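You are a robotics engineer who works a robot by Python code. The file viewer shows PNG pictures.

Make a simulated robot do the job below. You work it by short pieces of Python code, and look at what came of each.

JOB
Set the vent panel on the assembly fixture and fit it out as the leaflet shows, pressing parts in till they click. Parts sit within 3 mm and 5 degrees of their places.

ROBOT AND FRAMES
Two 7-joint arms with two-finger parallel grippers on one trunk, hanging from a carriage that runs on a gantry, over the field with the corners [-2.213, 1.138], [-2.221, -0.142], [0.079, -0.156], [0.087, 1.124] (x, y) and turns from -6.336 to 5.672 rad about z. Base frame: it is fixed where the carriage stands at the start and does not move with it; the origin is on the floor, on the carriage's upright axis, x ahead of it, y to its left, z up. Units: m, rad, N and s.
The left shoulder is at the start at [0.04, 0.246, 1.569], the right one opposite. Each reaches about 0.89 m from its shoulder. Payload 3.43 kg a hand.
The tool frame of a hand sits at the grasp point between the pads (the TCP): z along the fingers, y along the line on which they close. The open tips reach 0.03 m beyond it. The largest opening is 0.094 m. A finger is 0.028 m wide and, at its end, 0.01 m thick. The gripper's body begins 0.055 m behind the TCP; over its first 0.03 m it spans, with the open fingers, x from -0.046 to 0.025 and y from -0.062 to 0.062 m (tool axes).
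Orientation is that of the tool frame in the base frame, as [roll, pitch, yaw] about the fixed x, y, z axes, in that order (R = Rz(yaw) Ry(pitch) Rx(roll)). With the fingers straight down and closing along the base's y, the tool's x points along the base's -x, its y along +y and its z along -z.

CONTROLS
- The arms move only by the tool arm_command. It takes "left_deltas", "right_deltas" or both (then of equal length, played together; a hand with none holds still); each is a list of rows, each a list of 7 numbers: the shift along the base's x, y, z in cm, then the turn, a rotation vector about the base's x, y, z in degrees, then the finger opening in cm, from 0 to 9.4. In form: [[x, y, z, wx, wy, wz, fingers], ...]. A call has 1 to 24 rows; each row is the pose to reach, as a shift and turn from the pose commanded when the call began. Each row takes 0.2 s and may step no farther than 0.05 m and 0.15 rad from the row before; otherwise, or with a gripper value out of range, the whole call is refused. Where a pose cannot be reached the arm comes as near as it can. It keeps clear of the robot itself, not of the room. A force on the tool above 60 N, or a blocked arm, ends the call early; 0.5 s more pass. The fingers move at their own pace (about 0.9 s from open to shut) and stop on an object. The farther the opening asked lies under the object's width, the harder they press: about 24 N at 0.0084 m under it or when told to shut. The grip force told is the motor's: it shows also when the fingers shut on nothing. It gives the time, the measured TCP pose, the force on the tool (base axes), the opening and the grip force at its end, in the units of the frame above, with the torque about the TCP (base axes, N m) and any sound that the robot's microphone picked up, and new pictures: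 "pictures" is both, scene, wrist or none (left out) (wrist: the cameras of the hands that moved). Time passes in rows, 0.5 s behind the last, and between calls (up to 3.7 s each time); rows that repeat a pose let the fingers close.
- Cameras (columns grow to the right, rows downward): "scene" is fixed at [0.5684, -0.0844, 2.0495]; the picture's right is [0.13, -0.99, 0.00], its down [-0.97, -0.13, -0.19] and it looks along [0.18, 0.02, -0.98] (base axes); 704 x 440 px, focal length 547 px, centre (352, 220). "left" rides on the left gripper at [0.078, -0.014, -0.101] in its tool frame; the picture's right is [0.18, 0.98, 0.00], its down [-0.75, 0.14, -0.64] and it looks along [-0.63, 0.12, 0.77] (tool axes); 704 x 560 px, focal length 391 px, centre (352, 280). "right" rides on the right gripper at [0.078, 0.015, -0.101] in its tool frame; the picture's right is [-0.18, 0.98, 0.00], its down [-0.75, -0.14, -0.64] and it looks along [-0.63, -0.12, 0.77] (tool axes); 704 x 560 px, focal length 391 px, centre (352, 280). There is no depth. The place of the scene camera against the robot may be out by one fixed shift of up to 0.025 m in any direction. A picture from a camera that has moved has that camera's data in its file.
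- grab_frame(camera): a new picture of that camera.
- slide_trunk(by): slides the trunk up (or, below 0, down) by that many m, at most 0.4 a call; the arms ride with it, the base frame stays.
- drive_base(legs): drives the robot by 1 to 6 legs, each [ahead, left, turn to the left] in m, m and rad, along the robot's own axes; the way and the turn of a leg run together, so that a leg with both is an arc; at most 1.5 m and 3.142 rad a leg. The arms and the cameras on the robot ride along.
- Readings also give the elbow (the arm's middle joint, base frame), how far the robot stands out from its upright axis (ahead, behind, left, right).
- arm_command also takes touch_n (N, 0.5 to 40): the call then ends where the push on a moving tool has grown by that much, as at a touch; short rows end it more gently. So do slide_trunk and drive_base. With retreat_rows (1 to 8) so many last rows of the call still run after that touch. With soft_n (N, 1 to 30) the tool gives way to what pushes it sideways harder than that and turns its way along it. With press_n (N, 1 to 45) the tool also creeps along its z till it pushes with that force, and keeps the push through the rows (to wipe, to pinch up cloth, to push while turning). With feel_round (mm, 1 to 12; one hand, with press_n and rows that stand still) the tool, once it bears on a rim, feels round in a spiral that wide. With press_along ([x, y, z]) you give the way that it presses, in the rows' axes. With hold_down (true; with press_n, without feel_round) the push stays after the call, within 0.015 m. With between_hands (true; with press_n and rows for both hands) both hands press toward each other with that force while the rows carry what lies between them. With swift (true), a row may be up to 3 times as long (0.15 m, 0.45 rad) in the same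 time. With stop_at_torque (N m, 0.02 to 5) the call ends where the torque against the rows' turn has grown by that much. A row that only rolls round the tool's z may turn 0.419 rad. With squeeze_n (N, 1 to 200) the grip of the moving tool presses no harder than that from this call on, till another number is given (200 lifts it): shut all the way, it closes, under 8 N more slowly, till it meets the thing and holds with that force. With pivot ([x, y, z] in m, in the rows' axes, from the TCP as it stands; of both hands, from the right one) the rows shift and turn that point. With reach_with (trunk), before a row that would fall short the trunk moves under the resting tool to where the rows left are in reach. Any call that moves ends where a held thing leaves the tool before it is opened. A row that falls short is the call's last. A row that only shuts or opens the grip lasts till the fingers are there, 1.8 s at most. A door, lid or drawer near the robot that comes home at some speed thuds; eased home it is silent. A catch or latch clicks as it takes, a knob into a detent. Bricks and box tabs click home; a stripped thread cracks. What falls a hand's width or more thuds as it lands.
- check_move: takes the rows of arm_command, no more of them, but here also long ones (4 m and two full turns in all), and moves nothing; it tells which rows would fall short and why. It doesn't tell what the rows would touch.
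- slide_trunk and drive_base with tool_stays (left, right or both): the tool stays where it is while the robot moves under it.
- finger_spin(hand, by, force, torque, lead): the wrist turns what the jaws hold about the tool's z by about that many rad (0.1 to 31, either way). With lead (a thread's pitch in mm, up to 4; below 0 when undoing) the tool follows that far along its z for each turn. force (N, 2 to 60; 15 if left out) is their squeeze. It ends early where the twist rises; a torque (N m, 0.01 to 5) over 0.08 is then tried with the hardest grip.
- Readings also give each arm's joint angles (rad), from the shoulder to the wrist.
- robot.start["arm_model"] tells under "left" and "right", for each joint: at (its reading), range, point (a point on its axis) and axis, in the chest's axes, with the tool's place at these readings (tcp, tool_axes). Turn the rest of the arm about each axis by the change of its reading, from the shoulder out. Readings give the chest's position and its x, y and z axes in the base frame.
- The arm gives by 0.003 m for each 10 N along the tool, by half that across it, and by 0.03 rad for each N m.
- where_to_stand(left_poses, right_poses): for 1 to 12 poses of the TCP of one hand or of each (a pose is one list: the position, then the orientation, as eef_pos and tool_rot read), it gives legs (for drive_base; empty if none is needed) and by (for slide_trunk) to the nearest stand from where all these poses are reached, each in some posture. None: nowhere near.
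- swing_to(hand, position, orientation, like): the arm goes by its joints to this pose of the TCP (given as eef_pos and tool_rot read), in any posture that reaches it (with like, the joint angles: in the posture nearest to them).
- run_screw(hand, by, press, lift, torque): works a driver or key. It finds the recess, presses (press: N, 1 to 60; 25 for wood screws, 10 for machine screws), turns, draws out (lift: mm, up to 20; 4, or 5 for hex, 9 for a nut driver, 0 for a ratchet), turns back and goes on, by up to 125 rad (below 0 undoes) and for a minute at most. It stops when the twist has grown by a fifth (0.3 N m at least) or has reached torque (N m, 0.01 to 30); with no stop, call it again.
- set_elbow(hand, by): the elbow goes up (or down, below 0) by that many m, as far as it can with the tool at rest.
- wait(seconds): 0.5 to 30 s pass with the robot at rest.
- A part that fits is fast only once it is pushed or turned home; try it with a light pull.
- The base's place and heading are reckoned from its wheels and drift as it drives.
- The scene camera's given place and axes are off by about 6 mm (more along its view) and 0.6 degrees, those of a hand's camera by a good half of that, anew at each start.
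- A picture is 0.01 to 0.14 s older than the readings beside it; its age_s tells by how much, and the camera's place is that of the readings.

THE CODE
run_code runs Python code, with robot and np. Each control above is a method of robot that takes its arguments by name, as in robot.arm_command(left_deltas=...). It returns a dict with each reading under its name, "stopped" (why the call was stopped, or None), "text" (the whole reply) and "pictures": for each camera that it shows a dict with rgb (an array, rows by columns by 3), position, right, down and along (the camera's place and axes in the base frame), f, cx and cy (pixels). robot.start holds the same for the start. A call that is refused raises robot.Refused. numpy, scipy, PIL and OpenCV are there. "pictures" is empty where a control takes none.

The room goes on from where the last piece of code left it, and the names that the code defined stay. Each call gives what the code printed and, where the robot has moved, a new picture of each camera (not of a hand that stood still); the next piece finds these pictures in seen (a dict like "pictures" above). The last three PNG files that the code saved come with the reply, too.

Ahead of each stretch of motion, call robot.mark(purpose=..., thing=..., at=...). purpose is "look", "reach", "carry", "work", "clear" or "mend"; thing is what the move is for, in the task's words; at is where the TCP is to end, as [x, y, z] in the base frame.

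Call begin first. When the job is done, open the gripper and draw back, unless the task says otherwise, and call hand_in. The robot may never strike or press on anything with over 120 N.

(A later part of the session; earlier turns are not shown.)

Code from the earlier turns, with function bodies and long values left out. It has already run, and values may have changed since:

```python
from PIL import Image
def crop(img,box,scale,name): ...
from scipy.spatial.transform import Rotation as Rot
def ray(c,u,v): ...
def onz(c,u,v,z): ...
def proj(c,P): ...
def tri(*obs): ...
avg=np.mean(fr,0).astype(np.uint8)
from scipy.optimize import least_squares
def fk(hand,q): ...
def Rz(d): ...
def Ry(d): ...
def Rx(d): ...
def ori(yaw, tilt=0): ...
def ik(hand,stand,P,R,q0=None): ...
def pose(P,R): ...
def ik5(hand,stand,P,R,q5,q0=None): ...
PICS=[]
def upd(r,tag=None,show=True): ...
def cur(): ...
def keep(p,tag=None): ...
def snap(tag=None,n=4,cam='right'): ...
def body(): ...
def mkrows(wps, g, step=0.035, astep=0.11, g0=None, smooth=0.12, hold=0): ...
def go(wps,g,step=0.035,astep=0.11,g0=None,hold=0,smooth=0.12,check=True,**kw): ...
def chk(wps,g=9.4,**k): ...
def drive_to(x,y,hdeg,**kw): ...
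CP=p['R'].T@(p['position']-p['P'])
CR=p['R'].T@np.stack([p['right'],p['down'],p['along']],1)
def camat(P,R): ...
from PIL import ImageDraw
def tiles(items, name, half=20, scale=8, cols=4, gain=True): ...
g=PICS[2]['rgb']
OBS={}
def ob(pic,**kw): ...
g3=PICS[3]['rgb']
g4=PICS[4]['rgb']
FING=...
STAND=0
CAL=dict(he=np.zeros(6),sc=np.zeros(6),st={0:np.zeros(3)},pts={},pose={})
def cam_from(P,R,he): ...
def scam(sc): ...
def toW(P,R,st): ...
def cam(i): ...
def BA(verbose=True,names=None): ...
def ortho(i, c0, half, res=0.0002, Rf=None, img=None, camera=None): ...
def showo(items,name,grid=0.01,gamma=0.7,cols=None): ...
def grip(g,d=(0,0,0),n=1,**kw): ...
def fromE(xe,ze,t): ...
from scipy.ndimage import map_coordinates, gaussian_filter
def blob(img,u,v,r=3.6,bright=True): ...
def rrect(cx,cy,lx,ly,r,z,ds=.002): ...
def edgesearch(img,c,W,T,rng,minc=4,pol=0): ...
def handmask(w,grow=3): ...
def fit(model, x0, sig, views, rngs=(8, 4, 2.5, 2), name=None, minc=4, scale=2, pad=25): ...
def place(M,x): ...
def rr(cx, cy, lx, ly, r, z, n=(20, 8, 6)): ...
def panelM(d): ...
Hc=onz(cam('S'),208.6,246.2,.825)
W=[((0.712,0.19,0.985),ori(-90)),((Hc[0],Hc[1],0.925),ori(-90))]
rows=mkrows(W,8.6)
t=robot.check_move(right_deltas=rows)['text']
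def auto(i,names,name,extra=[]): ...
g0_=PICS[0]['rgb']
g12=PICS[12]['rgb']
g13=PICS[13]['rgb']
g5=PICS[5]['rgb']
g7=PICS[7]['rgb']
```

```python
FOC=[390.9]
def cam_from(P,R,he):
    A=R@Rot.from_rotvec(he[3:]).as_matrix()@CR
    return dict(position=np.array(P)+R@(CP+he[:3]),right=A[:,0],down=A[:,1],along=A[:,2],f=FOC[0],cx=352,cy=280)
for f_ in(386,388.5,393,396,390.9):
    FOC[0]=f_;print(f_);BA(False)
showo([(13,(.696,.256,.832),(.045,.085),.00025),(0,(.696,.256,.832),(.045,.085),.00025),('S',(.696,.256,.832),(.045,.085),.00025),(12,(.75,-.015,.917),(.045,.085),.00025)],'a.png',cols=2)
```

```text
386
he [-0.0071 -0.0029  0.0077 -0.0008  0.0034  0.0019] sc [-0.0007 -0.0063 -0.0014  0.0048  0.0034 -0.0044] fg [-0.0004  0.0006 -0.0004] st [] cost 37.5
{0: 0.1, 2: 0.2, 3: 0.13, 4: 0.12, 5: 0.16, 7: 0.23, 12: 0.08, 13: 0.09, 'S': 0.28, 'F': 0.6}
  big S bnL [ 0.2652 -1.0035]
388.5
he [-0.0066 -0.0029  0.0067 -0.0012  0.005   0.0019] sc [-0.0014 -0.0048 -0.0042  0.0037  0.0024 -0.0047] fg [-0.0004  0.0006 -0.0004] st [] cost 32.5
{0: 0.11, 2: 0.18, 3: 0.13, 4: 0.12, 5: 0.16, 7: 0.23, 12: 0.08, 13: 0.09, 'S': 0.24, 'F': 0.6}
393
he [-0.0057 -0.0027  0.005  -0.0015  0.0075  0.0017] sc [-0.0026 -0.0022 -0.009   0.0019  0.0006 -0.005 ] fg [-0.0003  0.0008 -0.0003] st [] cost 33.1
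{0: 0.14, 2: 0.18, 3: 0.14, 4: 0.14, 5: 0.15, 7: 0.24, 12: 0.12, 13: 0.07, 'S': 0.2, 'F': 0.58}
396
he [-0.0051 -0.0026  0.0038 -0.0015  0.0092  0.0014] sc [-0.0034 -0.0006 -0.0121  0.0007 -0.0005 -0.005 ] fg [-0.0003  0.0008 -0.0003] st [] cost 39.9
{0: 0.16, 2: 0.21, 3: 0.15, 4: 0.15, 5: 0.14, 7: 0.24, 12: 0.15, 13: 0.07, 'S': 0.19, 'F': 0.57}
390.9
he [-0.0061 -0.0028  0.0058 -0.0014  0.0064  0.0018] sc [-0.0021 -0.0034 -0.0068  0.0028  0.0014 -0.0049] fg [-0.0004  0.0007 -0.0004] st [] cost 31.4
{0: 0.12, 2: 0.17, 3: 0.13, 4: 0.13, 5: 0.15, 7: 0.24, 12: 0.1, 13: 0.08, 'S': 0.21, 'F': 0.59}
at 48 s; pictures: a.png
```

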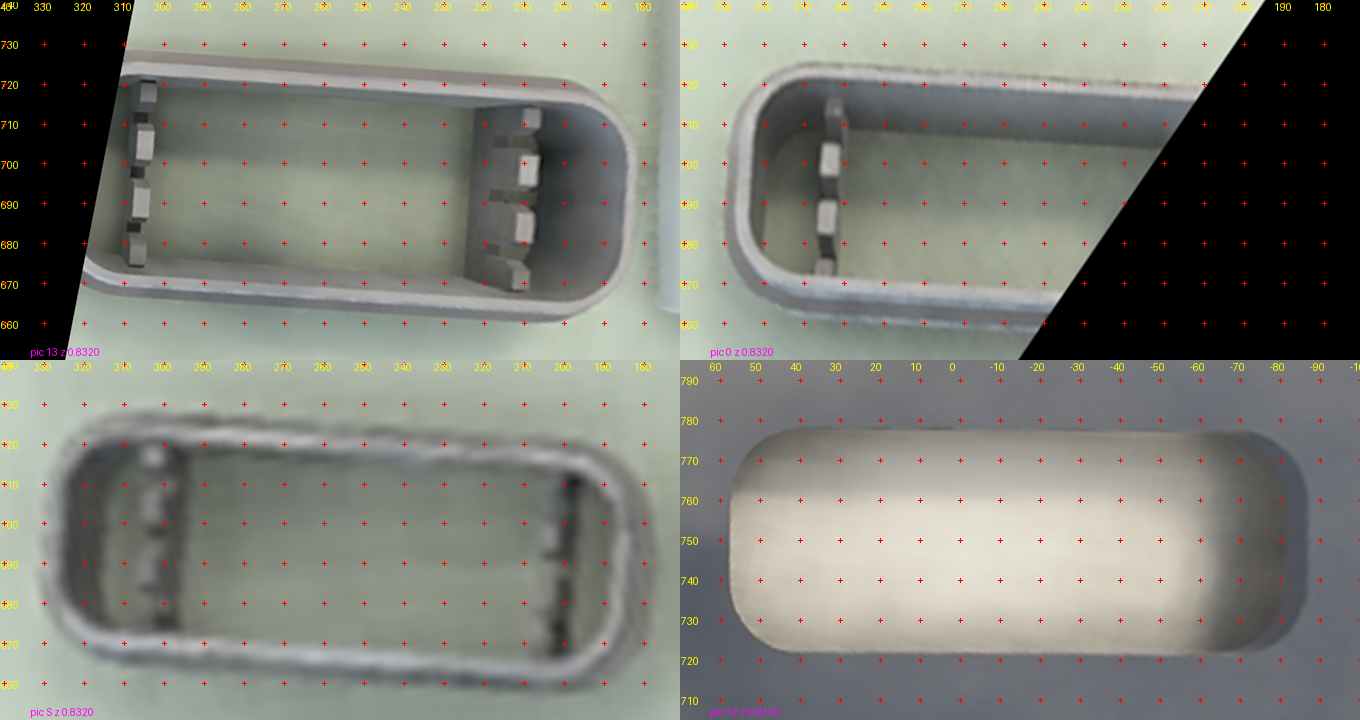

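```python
def housM(d):
    il,iw,ir,fw,fz=d
    return np.r_[rr(0,0,il,iw,ir,0,(40,6,10)),rr(0,0,il+2*fw,iw+2*fw,ir+fw,-fz,(40,6,10))]
x=fit(lambda x,c:place(housM(x[6:]),x),[.6935,.2545,.832,0,0,-93,.139,.051,.017,.008,.005],[.003]*3+[.1,.1,2]+[.003]*5,[0,13],name='a.png',rngs=(3,2,2,1.5))
HO=x[:6];HD=x[6:]
x=fit(lambda x,c:place(rr(0,0,x[6],x[7],x[8],0,(40,8,10)),x),[.7497,-.015,.917,0,0,-90.5,.1445,.056,.019],[.003,.003,.0005,.2,.2,1,.003,.003,.003],[12],name='b.png',rngs=(2,2,1.5))
sc=snap(cam='scene');SP=sc['rgb']
for u,v in[(436.2,244)]:
    print(onz(cam('S'),u,v,.917))
```

```text
fit [  0.6939   0.2537   0.8311  -0.0208   0.0259 -93.746    0.1394   0.0503
   0.0152   0.0072   0.0083] n 374 med|e| 0.12 sd [0.     0.0001 0.0002 0.0915 0.0918 0.0435 0.0003 0.0001 0.0003 0.0001
 0.0003]
fit [  0.7495  -0.0148   0.917    0.0405   0.0395 -90.4062   0.1445   0.0556
   0.0174] n 135 med|e| 0.12 sd [0.0001 0.0004 0.0005 0.1894 0.191  0.0884 0.0006 0.0002 0.0003]
[ 0.747 -0.238  0.917]
at 48 s; pictures: a.png, b.png
```

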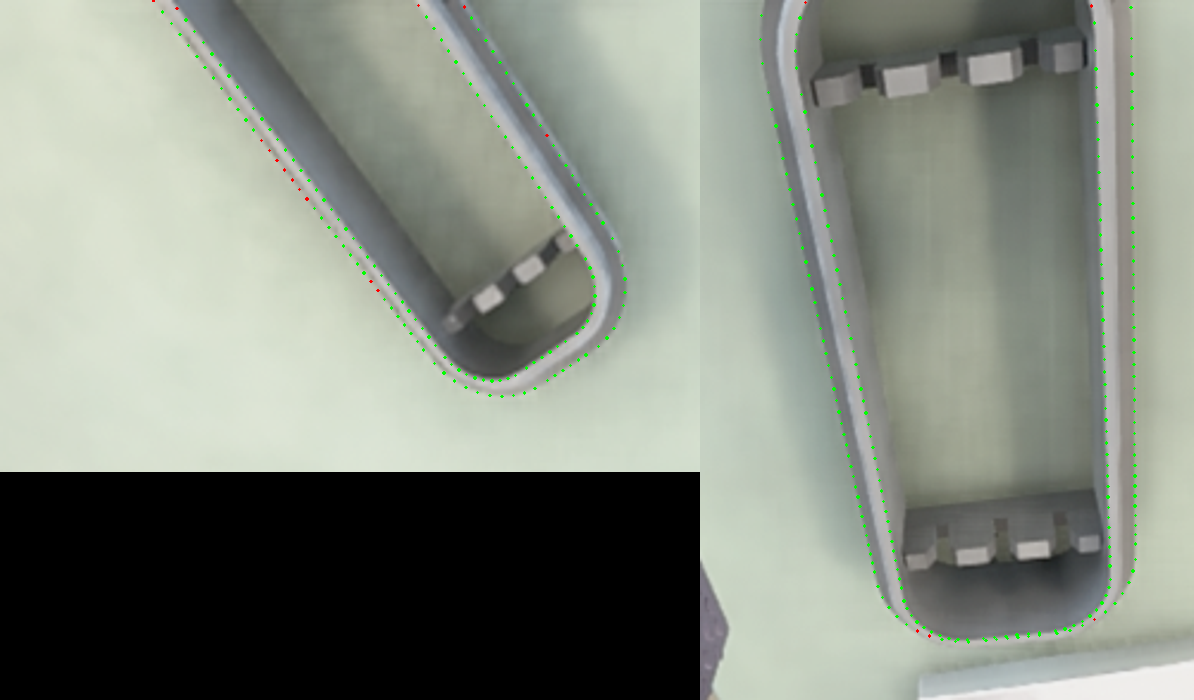

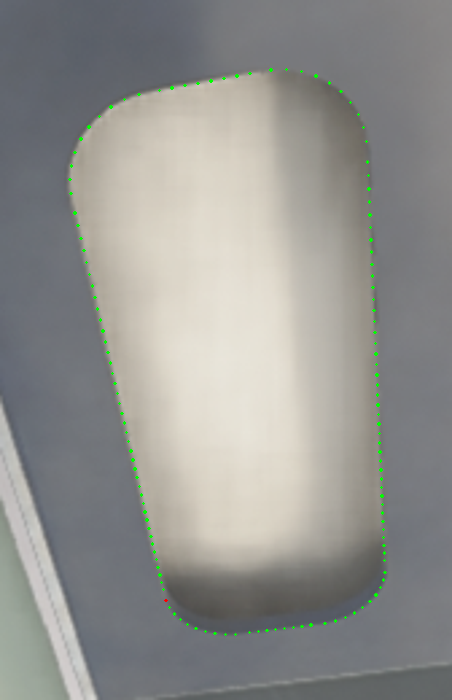

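```python
robot.mark(purpose='reach',thing='vent housing',at=[.6939,.2537,.8545])
go([((.6935,.2535,.89),ori(-93.6)),((.6935,.2535,.8545),ori(-93.6))],7.4,step=.018);body()
p=snap('athousing',4)
x=fit(lambda x,c:place(housM(x[6:]),x),np.r_[HO,HD],[.003]*3+[.1,.1,2]+[.003]*5,[0,13,14],name='a.png',rngs=(3,2,2,1.5))
HO=x[:6];HD=x[6:]
```

```text
t 49.6 P [0.6904 0.2538 0.8556] zaxis [-0.004  0.007 -1.   ] yaw -93.1 F [1.1, -0.7, -0.1] T [-0.02, 0.0, -0.02] w 0.0738 g 0.5 stop: None
   | right joints allow a turn about the tool's z of: [3.142, -6.283]
q [0.394, 0.044, 0.522, 1.058, 0.796, -1.361, 1.496] elbow [0.4066, 0.0865, 1.1319] base [0.0759, 0.0169, 1.154] chest [0.0749, 0.0183, 1.4344]
pic 14 athousing
fit [  0.6939   0.2537   0.8312  -0.0327   0.0662 -93.756    0.1392   0.0503
   0.0149   0.0073   0.0086] n 432 med|e| 0.15 sd [0.     0.0001 0.0002 0.0903 0.0913 0.0437 0.0003 0.0001 0.0003 0.0001
 0.0003]
at 50 s; pictures: scene, right, a.png
```

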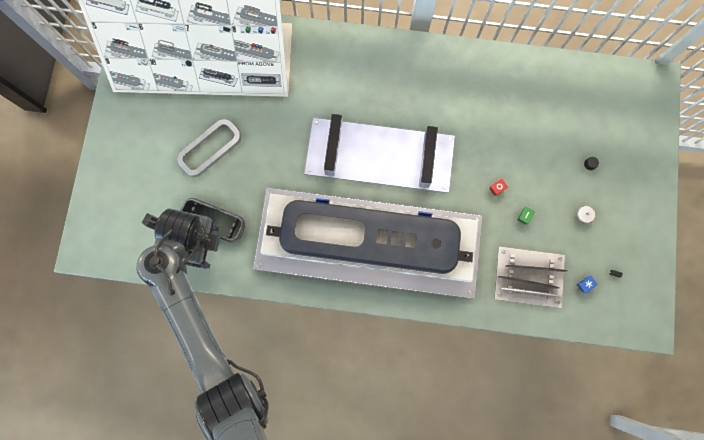

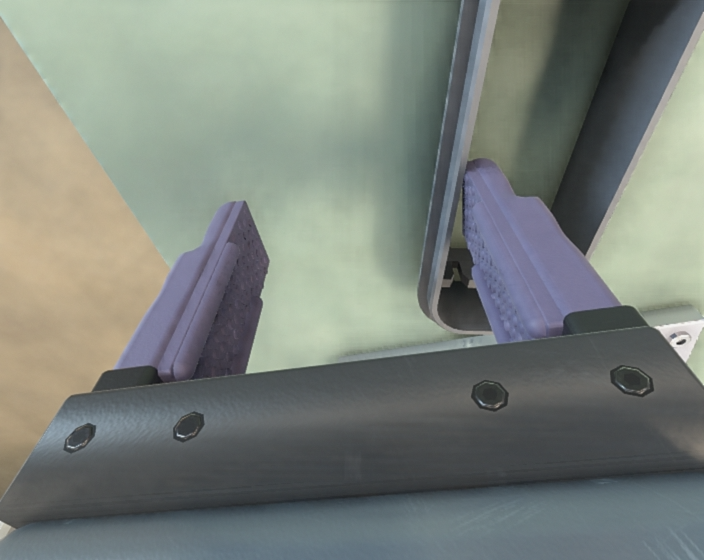

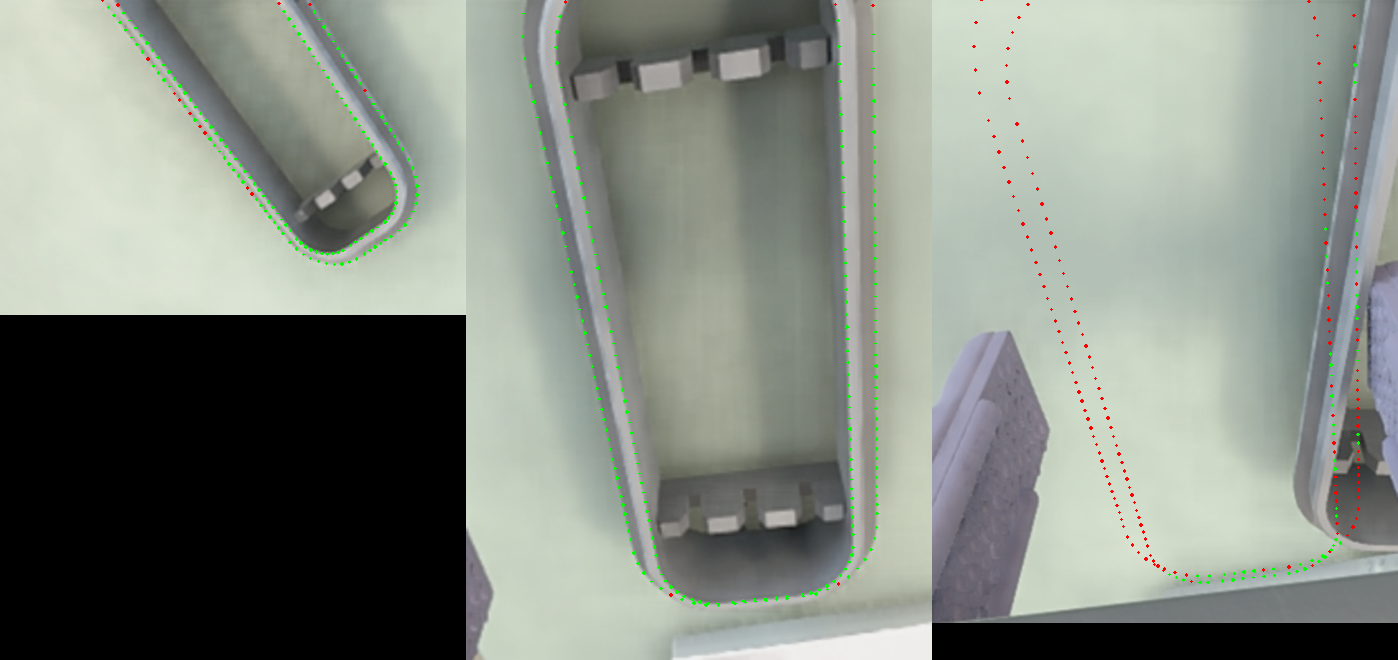

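```python
sc=snap(cam='scene')
old=avg;avg=sc['rgb']
showo([(14,(.745,.256,.8312),(.06,.085),.00025),('S',(.745,.256,.8312),(.06,.085),.00025)],'a.png',cols=2);avg=old
d=np.abs(sc['rgb'].astype(float)-SP).mean(2);Image.fromarray(np.clip(d*4,0,255).astype(np.uint8)).save('b.png')
```

```text
at 50 s; pictures: a.png, b.png
```

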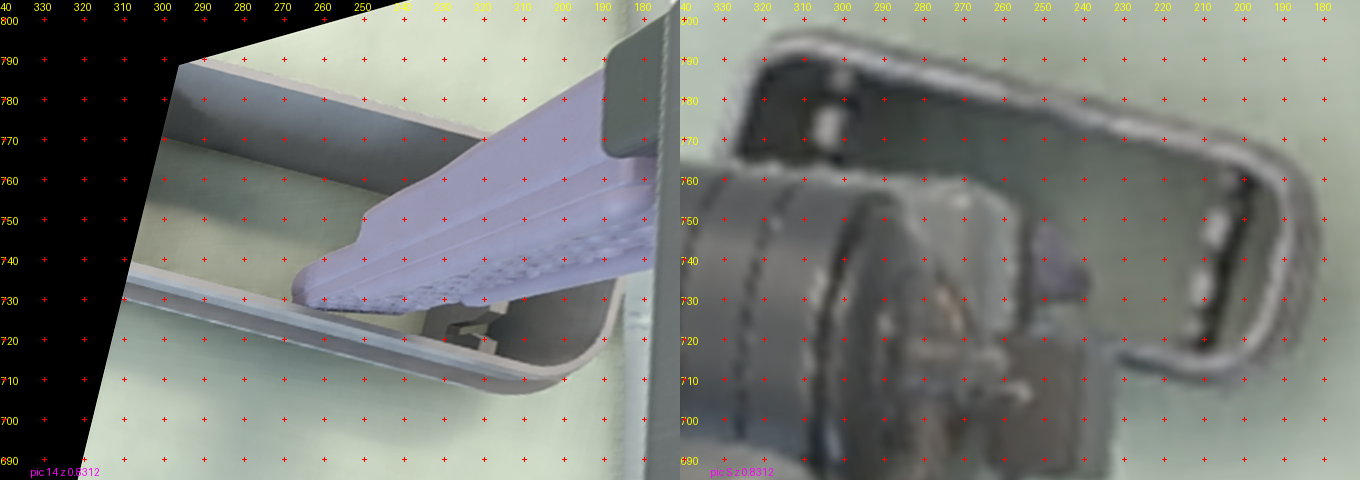

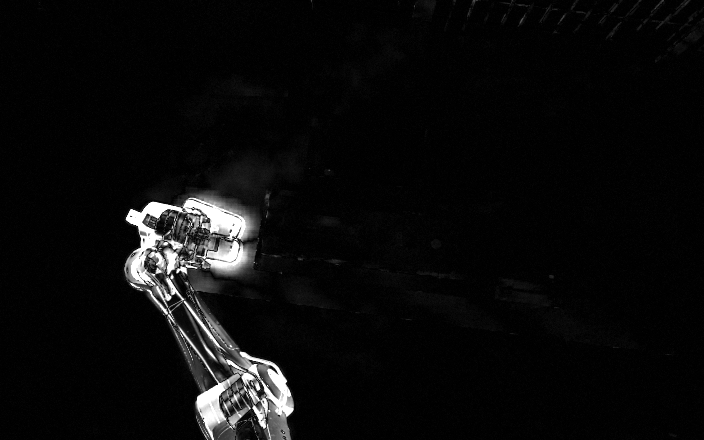

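```python
HD=np.array([.1394,.0503,.0152,.0072,.0083])
HO=fit(lambda x,c:place(housM(HD),x),[.7528,.2565,.8312,0,0,-104.3],[.003,.003,.0003,.1,.1,2],[14],rngs=(5,3,2,1.5))
P,R=cur()
robot.mark(purpose='mend',thing='vent housing',at=[float(HO[0]),float(HO[1]),.8545])
go([(P+[.002,0,.026],R),((HO[0],HO[1],.882),ori(HO[5]))],7.4,step=.016,smooth=.08)
p=snap('housing2',4)
HO=fit(lambda x,c:place(housM(HD),x),HO,[.003,.003,.001,.1,.1,2],[15],rngs=(5,3,2,1.5),name='a.png')
```

```text
fit [   0.7518    0.2549    0.8315    0.0972    0.0307 -104.4823] n 100 med|e| 0.14 sd [0.0001 0.0003 0.0002 0.1015 0.098  0.0689]
t 51.7 P [0.7538 0.2556 0.8816] zaxis [ 0.004  0.    -1.   ] yaw -104.5 F [-0.6, -0.5, -0.3] T [-0.01, 0.0, 0.0] w 0.0737 g 0.1 stop: None
   | right joints allow a turn about the tool's z of: [2.967, -6.283]
pic 15 housing2
fit [   0.7528    0.2577    0.8302    0.1054    0.0154 -104.5358] n 105 med|e| 0.72 sd [0.0001 0.0003 0.0003 0.0989 0.0991 0.115 ]
at 52 s; pictures: scene, right, a.png
```

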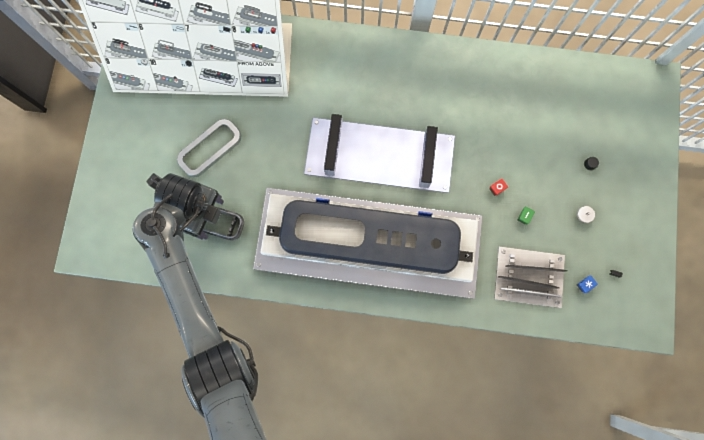

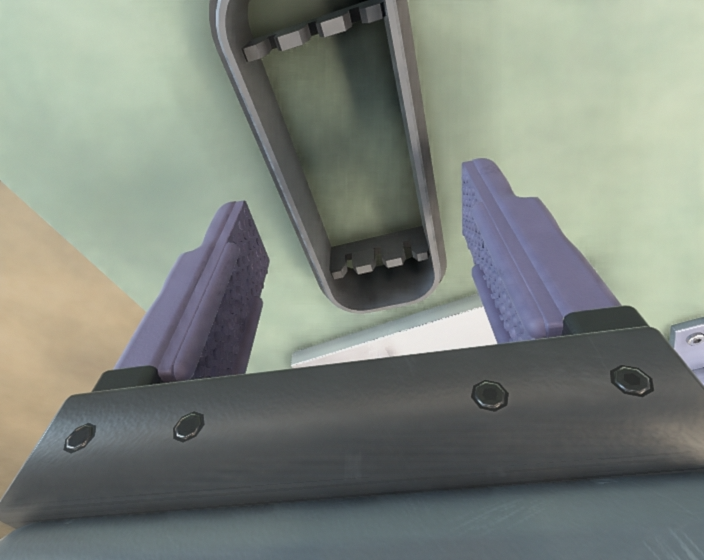

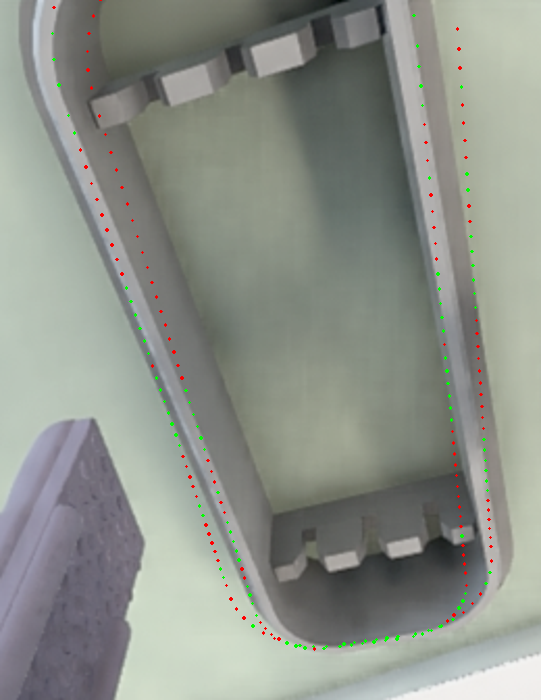

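```python
HO=fit(lambda x,c:place(housM(HD),x),[.7515,.2565,.8312,0,0,-97],[.003,.003,.0005,.1,.1,3],[15],rngs=(6,4,3,2,1.5),name='a.png')
```

```text
fit [  0.7523   0.2598   0.8321  -0.0027  -0.0685 -97.6667] n 136 med|e| 0.54 sd [0.0001 0.0003 0.0002 0.0973 0.1041 0.078 ]
at 52 s; pictures: a.png
```

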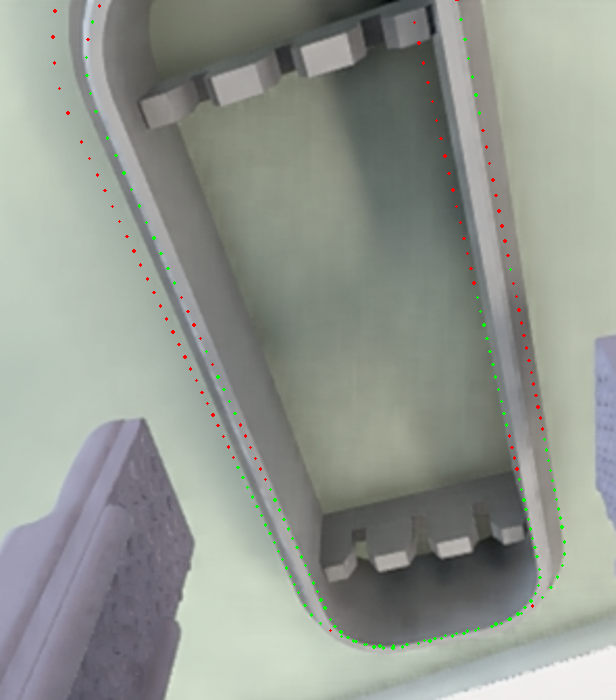

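```python
HO=fit(lambda x,c:place(housM(HD),x),[.7547,.2595,.8312,0,0,-100.2],[.003,.003,.0005,.1,.1,3],[15],rngs=(3,3,2,1.5),name='a.png')
```

```text
fit [  0.7544   0.2612   0.8308   0.0774  -2.5158 -99.9805] n 184 med|e| 0.16 sd [0.0001 0.0004 0.0002 0.102  0.264  0.0514]
at 52 s; pictures: a.png
```

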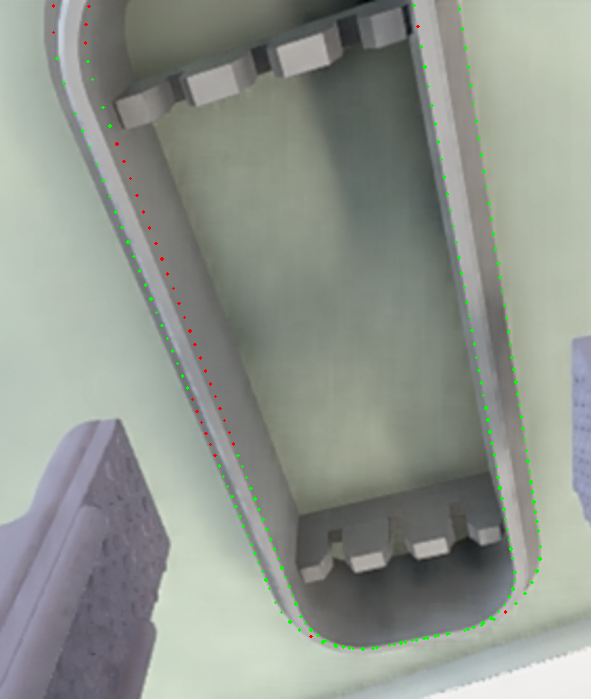

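```python
def getV(views): return [(PICS[i]['rgb'],cam(i),handmask(PICS[i]['w'])) if isinstance(i,int) else (i[0],i[1],None) for i in views]
def coarse(model,x0,span,views,n=1500,seed=0):
    V=getV(views);G=[]
    for img,c,m in V:
        a=(img/255.)**.6
        G.append([np.stack([gaussian_filter(a[...,k],1.3,order=o) for k in range(3)],-1) for o in((0,1),(1,0))])
    def score(x):
        t=0
        for (img,c,m),(gx,gy) in zip(V,G):
            M=model(x,c);uv=proj(c,M[:,:3]);d=proj(c,M[:,:3]+M[:,3:6]*1e-4)-uv;d/=np.linalg.norm(d,axis=1)[:,None]
            u=np.clip(uv[:,0],0,img.shape[1]-1).astype(int);v=np.clip(uv[:,1],0,img.shape[0]-1).astype(int)
            ok=(u>1)&(v>1)&(u<img.shape[1]-2)
            if m is not None: ok&=~m[v,u]
            if M.shape[1]>6: ok&=M[:,6]>0
            t+=np.sqrt(np.linalg.norm(-gx[v,u]*d[:,1:2]+gy[v,u]*d[:,0:1],axis=1))[ok].sum()
        return t
    rs=np.random.RandomState(seed);x0=np.array(x0,float);span=np.r_[span,np.zeros(len(x0)-len(span))]
    X=x0+rs.uniform(-1,1,(n,len(x0)))*span;S=np.array([score(x) for x in X])
    for k in(.25,.1,.04):
        top=X[np.argsort(-S)[:10]];Y=np.repeat(top,30,0)+rs.uniform(-1,1,(300,len(x0)))*span*k
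        X=np.r_[X,Y];S=np.r_[S,[score(x) for x in Y]]
    return X[S.argmax()]
def fit(model,x0,sig,views,rngs=(3,2,1.5),name=None,minc=4,pad=25,span=None):
    x=np.array(x0,float);sig=np.array(sig,float)
    if span is not None: x=coarse(model,x,span,views)
    x0=x.copy();V=getV(views)
    for rng in rngs:
        E=[]
        for img,c,m in V:
            M=model(x,c);q,n,ok=edgesearch(img,c,M[:,:3],M[:,3:6],rng if m is not None else min(rng,1.5),minc)
            if M.shape[1]>6: ok&=M[:,6]>0
            if m is not None:
                for uv in(proj(c,M[:,:3]),q): ok&=~m[np.clip(uv[:,1],0,559).astype(int),np.clip(uv[:,0],0,703).astype(int)]
            E.append((q,n,ok))
        cc=max(1,rng/3)
        def f(y):
            xx=x0+y*sig
            r=np.concatenate([(((proj(c,model(xx,c)[:,:3])-q)*n).sum(1))[ok]/.7 for (img,c,m),(q,n,ok) in zip(V,E)])
            return np.r_[np.sign(r)*cc*np.sqrt(np.log1p((r/cc)**2)),y]
        r=least_squares(f,(x-x0)/sig);x=x0+r.x*sig
    e=r.fun[:-len(x)]*.7
    print('fit',x,'n',len(e),'med|e| %.2f'%np.median(abs(e)),'sd',np.sqrt(np.diag(np.linalg.pinv(r.jac.T@r.jac)))*sig)
    if name:
        ims=[]
        for (img,c,m),(q,n,ok) in zip(V,E):
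            uv=proj(c,model(x,c)[:,:3]);lo=np.clip(uv.min(0)-pad,0,[img.shape[1]-20,img.shape[0]-20]).astype(int);hi=np.clip(uv.max(0)+pad,20,[img.shape[1],min(img.shape[0],420)]).astype(int)
            sc_=min(1400/len(V)/(hi-lo)[0],600/(hi-lo)[1])
            im=Image.fromarray(((img/255.)**.65*255).astype(np.uint8)).crop((*lo,*hi));im=im.resize((int(im.width*sc_),int(im.height*sc_)),Image.BICUBIC);d=ImageDraw.Draw(im)
            for (u,v),o in zip((uv-lo)*sc_,ok): d.ellipse([u-1.2,v-1.2,u+1.2,v+1.2],fill=(0,255,0) if o else (255,0,0))
            ims.append(im)
        out=Image.new('RGB',(sum(m.width for m in ims),max(m.height for m in ims)));o=0
        for m in ims: out.paste(m,(o,0));o+=m.width
        out.save(name)
    return x
HO=fit(lambda x,c:place(housM(HD),x),[.7535,.2575,.8312,0,0,-100.2],[.003,.003,.0005,.1,.1,3],[15],span=[.004,.005,0,0,0,3],name='a.png')
```

```text
fit [  0.754    0.2602   0.8329  -0.0048   0.0067 -99.7258] n 218 med|e| 0.10 sd [0.     0.0001 0.0001 0.0891 0.0848 0.0386]
at 52 s; pictures: a.png
```

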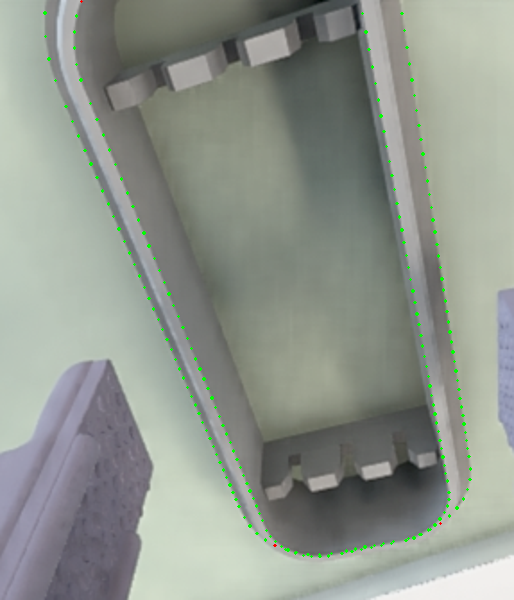

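```python
robot.mark(purpose='reach',thing='vent housing',at=[.754,.2595,.855])
go([((.7542,.2595,.870),ori(-99.7)),((.7542,.2595,.8548),ori(-99.7))],7.4,step=.006,touch_n=4)
p=snap('athousing',4)
HO=fit(lambda x,c:place(housM(HD),x),HO,[.003,.003,.002,.1,.1,3],[16],span=[.004,.005,.002,0,0,3])
x=fit(lambda x,c:place(housM(x[6:]),x),np.r_[HO,HD],[.003]*3+[.1,.1,2]+[.0003]+[.003]*4,[15,16],name='a.png',rngs=(3,2,2,1.5))
```

```text
t 53.4 P [0.7529 0.2571 0.857 ] zaxis [-0.002  0.    -1.   ] yaw -100.0 F [-0.6, 0.4, 0.3] T [0.0, 0.0, 0.01] w 0.0737 g 0.1 stop: None
   | right joints allow a turn about the tool's z of: [2.967, -6.283]
pic 16 athousing
fit [  0.754    0.2596   0.8331   0.0124   0.167  -99.7387] n 202 med|e| 0.12 sd [0.     0.0001 0.0001 0.087  0.0752 0.0333]
fit [  0.7543   0.2607   0.8342   0.0912   0.1838 -99.7474   0.1391   0.0499
   0.0157   0.0071   0.008 ] n 419 med|e| 0.10 sd [0.0001 0.0002 0.0003 0.0848 0.0768 0.0267 0.0003 0.0001 0.0002 0.0001
 0.0002]
at 53 s; pictures: scene, right, a.png
```

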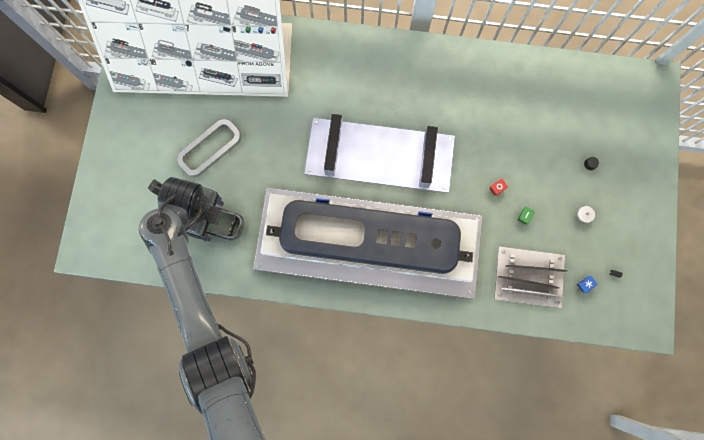

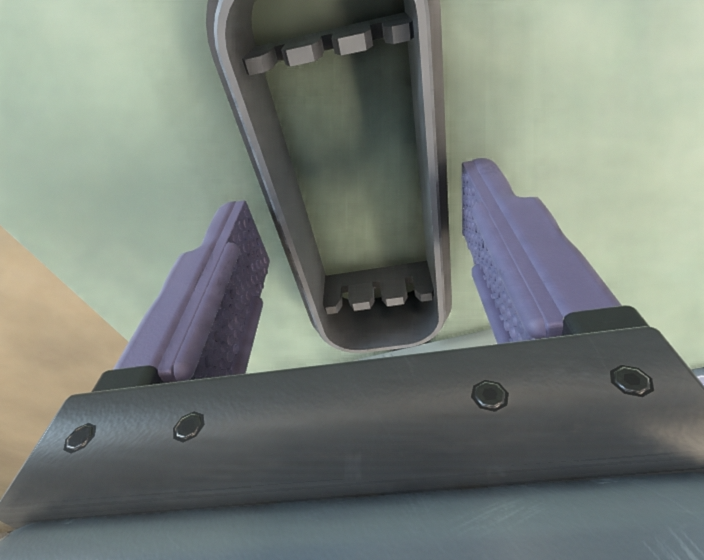

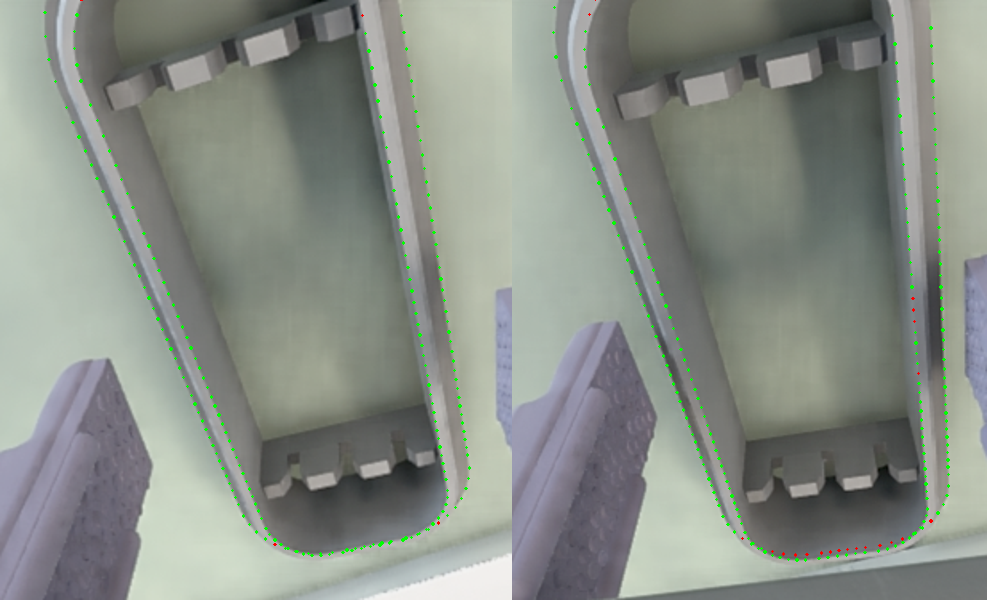

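```python
grip(0,d=(.001,.002,0))
p=snap('housgrip',4)
HO=fit(lambda x,c:place(housM(HD),x),HO,[.003,.003,.002,1,1,3],[17],span=[.003,.003,.001,0,0,1.5])
def inhand(x,i):
    P,R=PICS[i]['P'],PICS[i]['R'];P,R=toW(P,R,CAL['st'].get(PICS[i].get('stand',STAND),np.zeros(3)));Ro=Rot.from_euler('xyz',x[3:6],degrees=True).as_matrix()
    return R.T@(x[:3]-P),R.T@Ro
def fromhand(h,i):
    P,R=toW(PICS[i]['P'],PICS[i]['R'],CAL['st'].get(PICS[i].get('stand',STAND),np.zeros(3)))
    return np.r_[P+R@h[0],Rot.from_matrix(R@h[1]).as_euler('xyz',degrees=True)]
def tcpfor(h,x):
    Ro=Rot.from_euler('xyz',x[3:6],degrees=True).as_matrix();R=Ro@h[1].T
    return np.array(x[:3])-R@h[0],R
hh=inhand(HO,17);print(hh)
```

```text
t 54.8 P [0.754  0.2608 0.8544] zaxis [-0.002  0.    -1.   ] yaw -99.9 F [-0.2, 0.5, 0.6] T [-0.01, 0.05, -0.01] w 0.0548 g 24.1 stop: None
   | right joints allow a turn about the tool's z of: [2.967, -6.283]
pic 17 housgrip
fit [  0.7537   0.2605   0.8308   0.0909   0.3861 -99.7945] n 162 med|e| 0.08 sd [0.     0.0001 0.0001 0.1829 0.0985 0.0362]
(array([-0.0004, -0.0002,  0.0236]), array([[-1.    ,  0.0018, -0.0067],
       [ 0.0019,  1.    , -0.0032],
       [ 0.0067, -0.0032, -1.    ]]))
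at 55 s; pictures: scene, right
```

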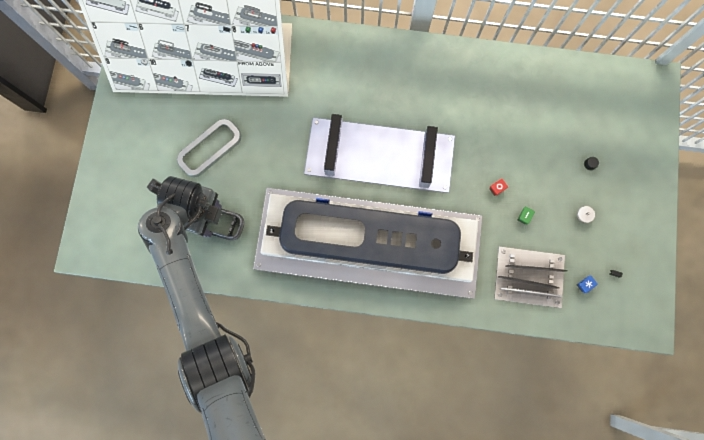

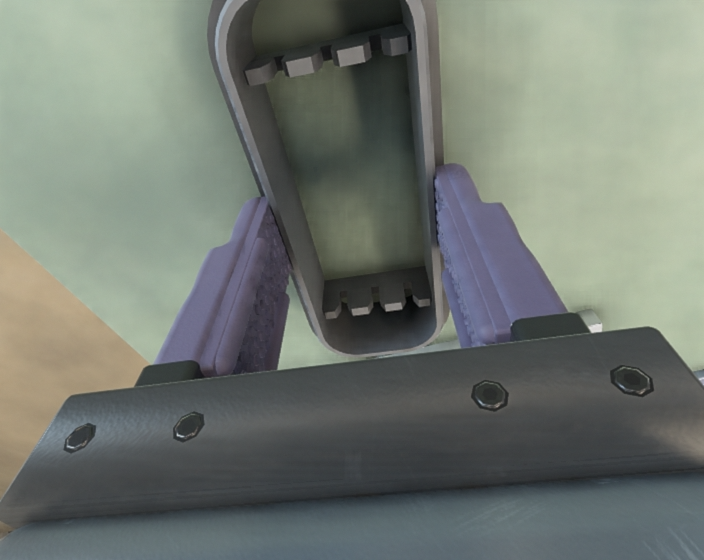

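```python
import inspect
VENT=np.array([.7495,-.0152,.9165,0,0,-90.45])
P,R=cur();Pt,Rt=tcpfor(hh,VENT+[0,0,.045,0,0,0]);print(Pt)
robot.mark(purpose='carry',thing='vent housing',at=[.7495,-.015,.951])
W=[(P+[0,0,.10],R),((.752,.19,.995),ori(-96)),((.75,.04,.995),Rt),(Pt,Rt)]
rows=mkrows(W,0);t=robot.check_move(right_deltas=rows)['text'];print(len(rows),t)
if 'every row' in t:
    upd(robot.arm_command(right_deltas=rows));body()
    p=snap('houshover',4)
    crop(((p['rgb']/255)**.7*255).astype(np.uint8),(0,0,704,400),2,'a.png')
```

```text
[ 0.7498 -0.0146  0.9851]
15 every row is in reach
t 58.3 P [ 0.7503 -0.0132  0.9861] zaxis [ 0.   -0.01 -1.  ] yaw -90.7 F [-0.2, 0.6, -1.2] T [-0.03, -0.03, -0.01] w 0.0548 g 23.8 stop: None
   | right joints allow a turn about the tool's z of: [2.094, -1.047]
q [-0.091, 0.328, 0.728, 1.632, 0.956, -1.937, 1.077] elbow [0.4304, -0.0995, 1.1217] base [0.0759, 0.0169, 1.154] chest [0.0748, 0.0184, 1.4343]
pic 18 houshover
at 58 s; pictures: scene, right, a.png
```

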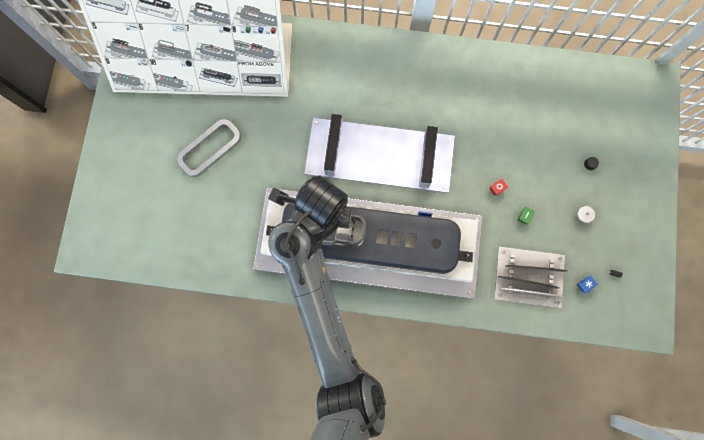

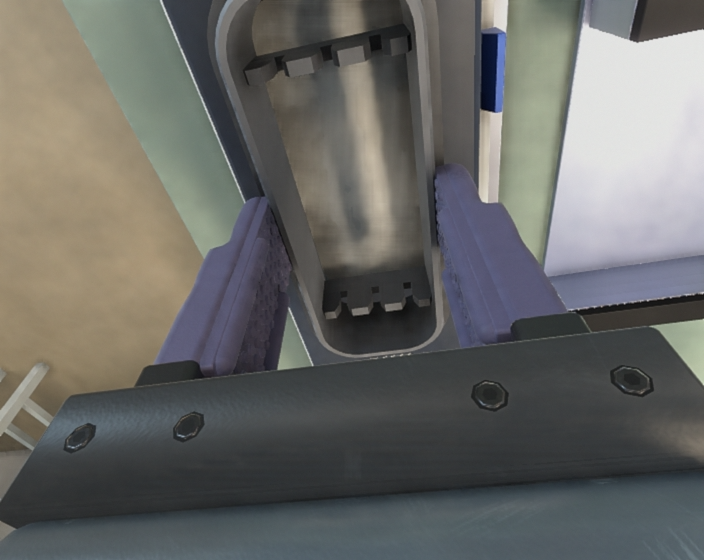

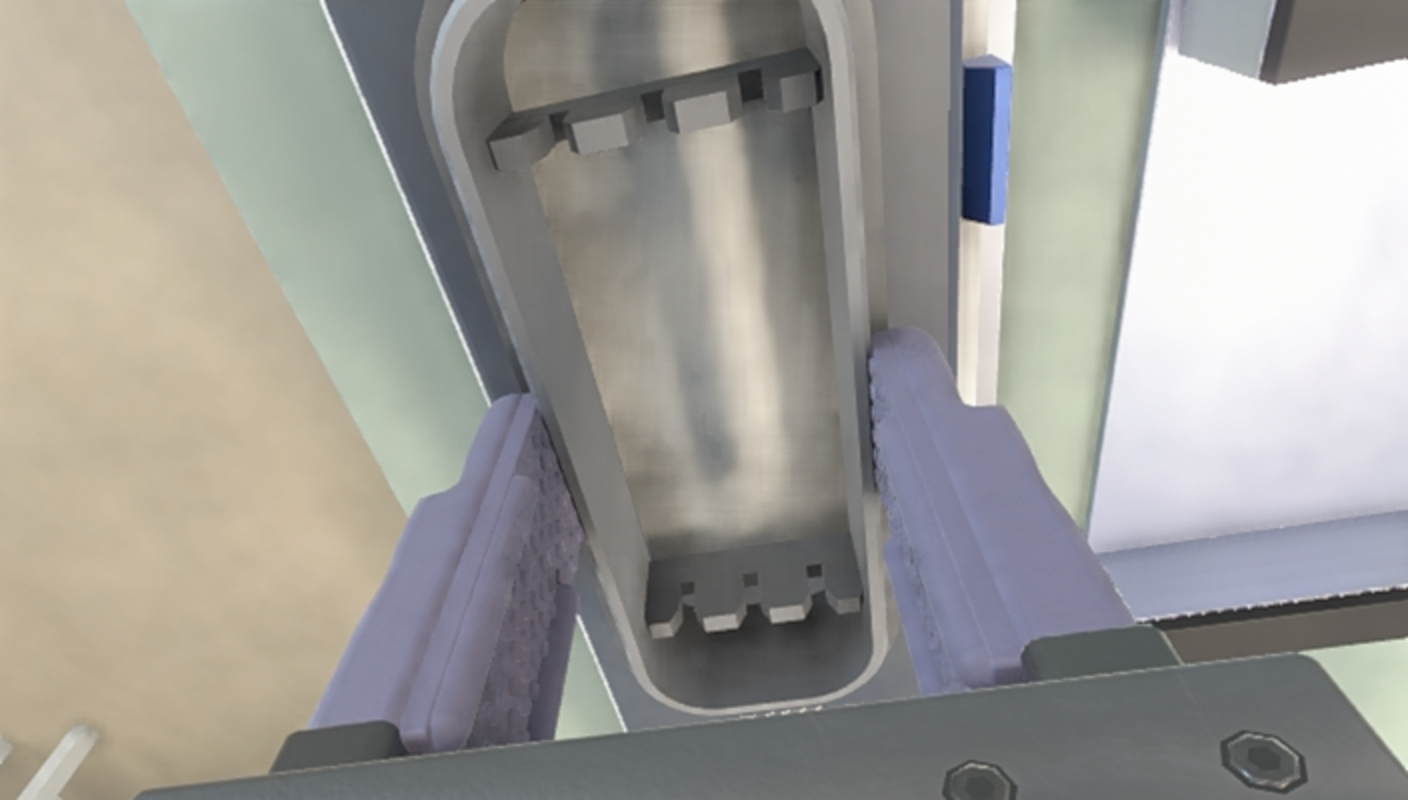

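```python
PSIG=np.array([.0009]*3+[.0025]*3)
def tcpw(i):
    p=PICS[i];P,R=toW(p['P'],p['R'],CAL['st'].get(p.get('stand',STAND),np.zeros(3)));po=CAL['pose'].get(i,np.zeros(6))
    return P+po[:3],Rot.from_rotvec(po[3:]).as_matrix()@R
def cam(i):
    return scam(CAL['sc']) if i=='S' else cam_from(*tcpw(i),CAL['he'])
def inhand(x,i):
    P,R=tcpw(i);return R.T@(x[:3]-P),R.T@Rot.from_euler('xyz',x[3:6],degrees=True).as_matrix()
def fromhand(h,i):
    P,R=tcpw(i);return np.r_[P+R@h[0],Rot.from_matrix(R@h[1]).as_euler('xyz',degrees=True)]
SAMEZ=[('nL','nR'),('nL','plL'),('nR','plR'),('farL','farR'),('pinLt','pinRt'),('bnL','bfR'),('red','green'),('snL','snR'),('rlA0','railR'),('rlA0','rlB0'),('t1','t2')]
def BA(verbose=True,names=None):
    for p in PICS: p.setdefault('stand',STAND)
    N=[k for k,o in OBS.items() if len(o)>=2]
    ids=sorted({i for k in N for i in OBS[k] if i!='S'})
    sts=sorted({PICS[i]['stand'] for i in ids}-{0})
    X0=[CAL['pts'][k] if k in CAL['pts'] else tri(*[(cam(i),*uv) for i,uv in OBS[k].items()])[0] for k in N]
    x0=np.r_[CAL['he'],CAL['sc'],np.zeros(3),np.zeros(3*len(sts)),np.zeros(6*len(ids)),np.ravel(X0)]
    by={i:([j for j,k in enumerate(N) if i in OBS[k]],np.array([OBS[k][i] for k in N if i in OBS[k]])) for i in ids+['S']}
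    sz=np.array([(N.index(a),N.index(b)) for a,b in SAMEZ if a in N and b in N])
    def un(x):
        a=15+3*len(sts);b=a+6*len(ids)
        return x[:6],x[6:12],x[12:15],x[15:a].reshape(-1,3),x[a:b].reshape(-1,6),x[b:].reshape(-1,3)
    def f(x,det=False):
        he,sc,fg,st,po,X=un(x);sd={0:np.zeros(3),**dict(zip(sts,st))};r=[];D={}
        for n,i in enumerate(ids+['S']):
            if i=='S': c=scam(sc)
            else:
                P,R=toW(PICS[i]['P'],PICS[i]['R'],sd[PICS[i]['stand']]);c=cam_from(P+po[n,:3],Rot.from_rotvec(po[n,3:]).as_matrix()@R,he)
            e=proj(c,X[by[i][0]])-by[i][1];r.append(e.ravel()/0.3);D[i]=e
        c=cam_from(np.zeros(3),np.eye(3),he);F=np.array(FING)
        e=proj(c,np.stack([F[:,1]*(.014+fg[0]),F[:,2]*(F[:,0]/2+fg[1]),0*F[:,0]+.03+fg[2]],1))-F[:,3:];D['F']=e
        r+=[e.ravel()/.8,fg/.0007,he[:3]/.004,he[3:]/.005,sc[:3]/.015,sc[3:]/.01,(st/[.005,.005,.01]).ravel(),(po/PSIG).ravel(),(X[sz[:,0],2]-X[sz[:,1],2])/.0003]
        return D if det else np.concatenate(r)
    res=least_squares(f,x0,loss='soft_l1',f_scale=2.5,x_scale=0.001)
    he,sc,fg,st,po,X=un(res.x)
    CAL.update(he=he,sc=sc,pts=dict(zip(N,X)));CAL['pose'].update(dict(zip(ids,po)));CAL['st'].update(dict(zip(sts,st)))
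    D=f(res.x,True)
    print('he',he,'sc',sc,'fg',fg,'st',st,'cost',round(res.cost,1))
    print({i:round(float(np.sqrt((e**2).mean())),2) for i,e in D.items()})
    for i in ids+['S']:
        for j,e in zip(by[i][0],D[i]):
            if np.abs(e).max()>1: print('  big',i,N[j],e)
    if verbose:
        for k in (names or N): print(k,CAL['pts'][k])
g18=PICS[18]['rgb']
tiles([(g18,634,40,'rlA'),(g18,500,32,'blueA'),(g18,498,111,'blueB'),(SP,322,201,'blue')],'c.png',half=10,scale=14,cols=5)
BA(names=['t1','t2','bnL','pinLt','pinRt','nL','nR','farL','farR','red','green','rlA']);print(CAL['pose'])
showo([(12,(.75,0.01,.9165),(.07,.085),.00025),(18,(.75,0.01,.9165),(.07,.085),.00025)],'a.png',cols=2)
```

```text
he [-0.0056 -0.0025  0.0061  0.0005  0.003   0.0013] sc [-0.0022 -0.0037 -0.0062  0.0025  0.0013 -0.0041] fg [-0.0003  0.0007 -0.0002] st [] cost 30.1
{0: 0.09, 2: 0.14, 3: 0.13, 4: 0.12, 5: 0.12, 7: 0.23, 12: 0.06, 13: 0.04, 'S': 0.18, 'F': 0.51}
t1 [0.7035 0.3041 0.8278]
t2 [0.6888 0.3051 0.8278]
bnL [0.6557 0.1509 0.8119]
pinLt [0.7359 0.1072 0.9082]
pinRt [ 0.7324 -0.3077  0.9082]
nL [0.8917 0.0685 0.8047]
nR [ 0.8894 -0.2713  0.8046]
farL [0.817  0.1251 0.889 ]
farR [ 0.814  -0.3268  0.8891]
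red [ 0.9116 -0.3813  0.8285]
green [ 0.8533 -0.4478  0.8285]
rlA [ 0.8954 -0.003   0.8566]
{0: array([ 0.0001,  0.    ,  0.0001,  0.0001, -0.0002, -0.0001]), 2: array([-0.0004,  0.0004, -0.0009,  0.0012, -0.0006, -0.0018]), 3: array([-0.0002,  0.    , -0.0003,  0.0003,  0.0024, -0.0006]), 4: array([ 0.0006,  0.0001, -0.0003, -0.0002, -0.0003,  0.0005]), 5: array([ 0.0002, -0.0004,  0.0003, -0.0002, -0.0004,  0.0001]), 7: array([ 0.0007, -0.0001,  0.0002, -0.0007, -0.0001,  0.0012]), 12: array([ 0.0001, -0.0001,  0.0008,  0.0002, -0.0016, -0.0005]), 13: array([-0.0011,  0.0001,  0.0001, -0.0001,  0.0009, -0.0006])}
at 58 s; pictures: c.png, a.png
```

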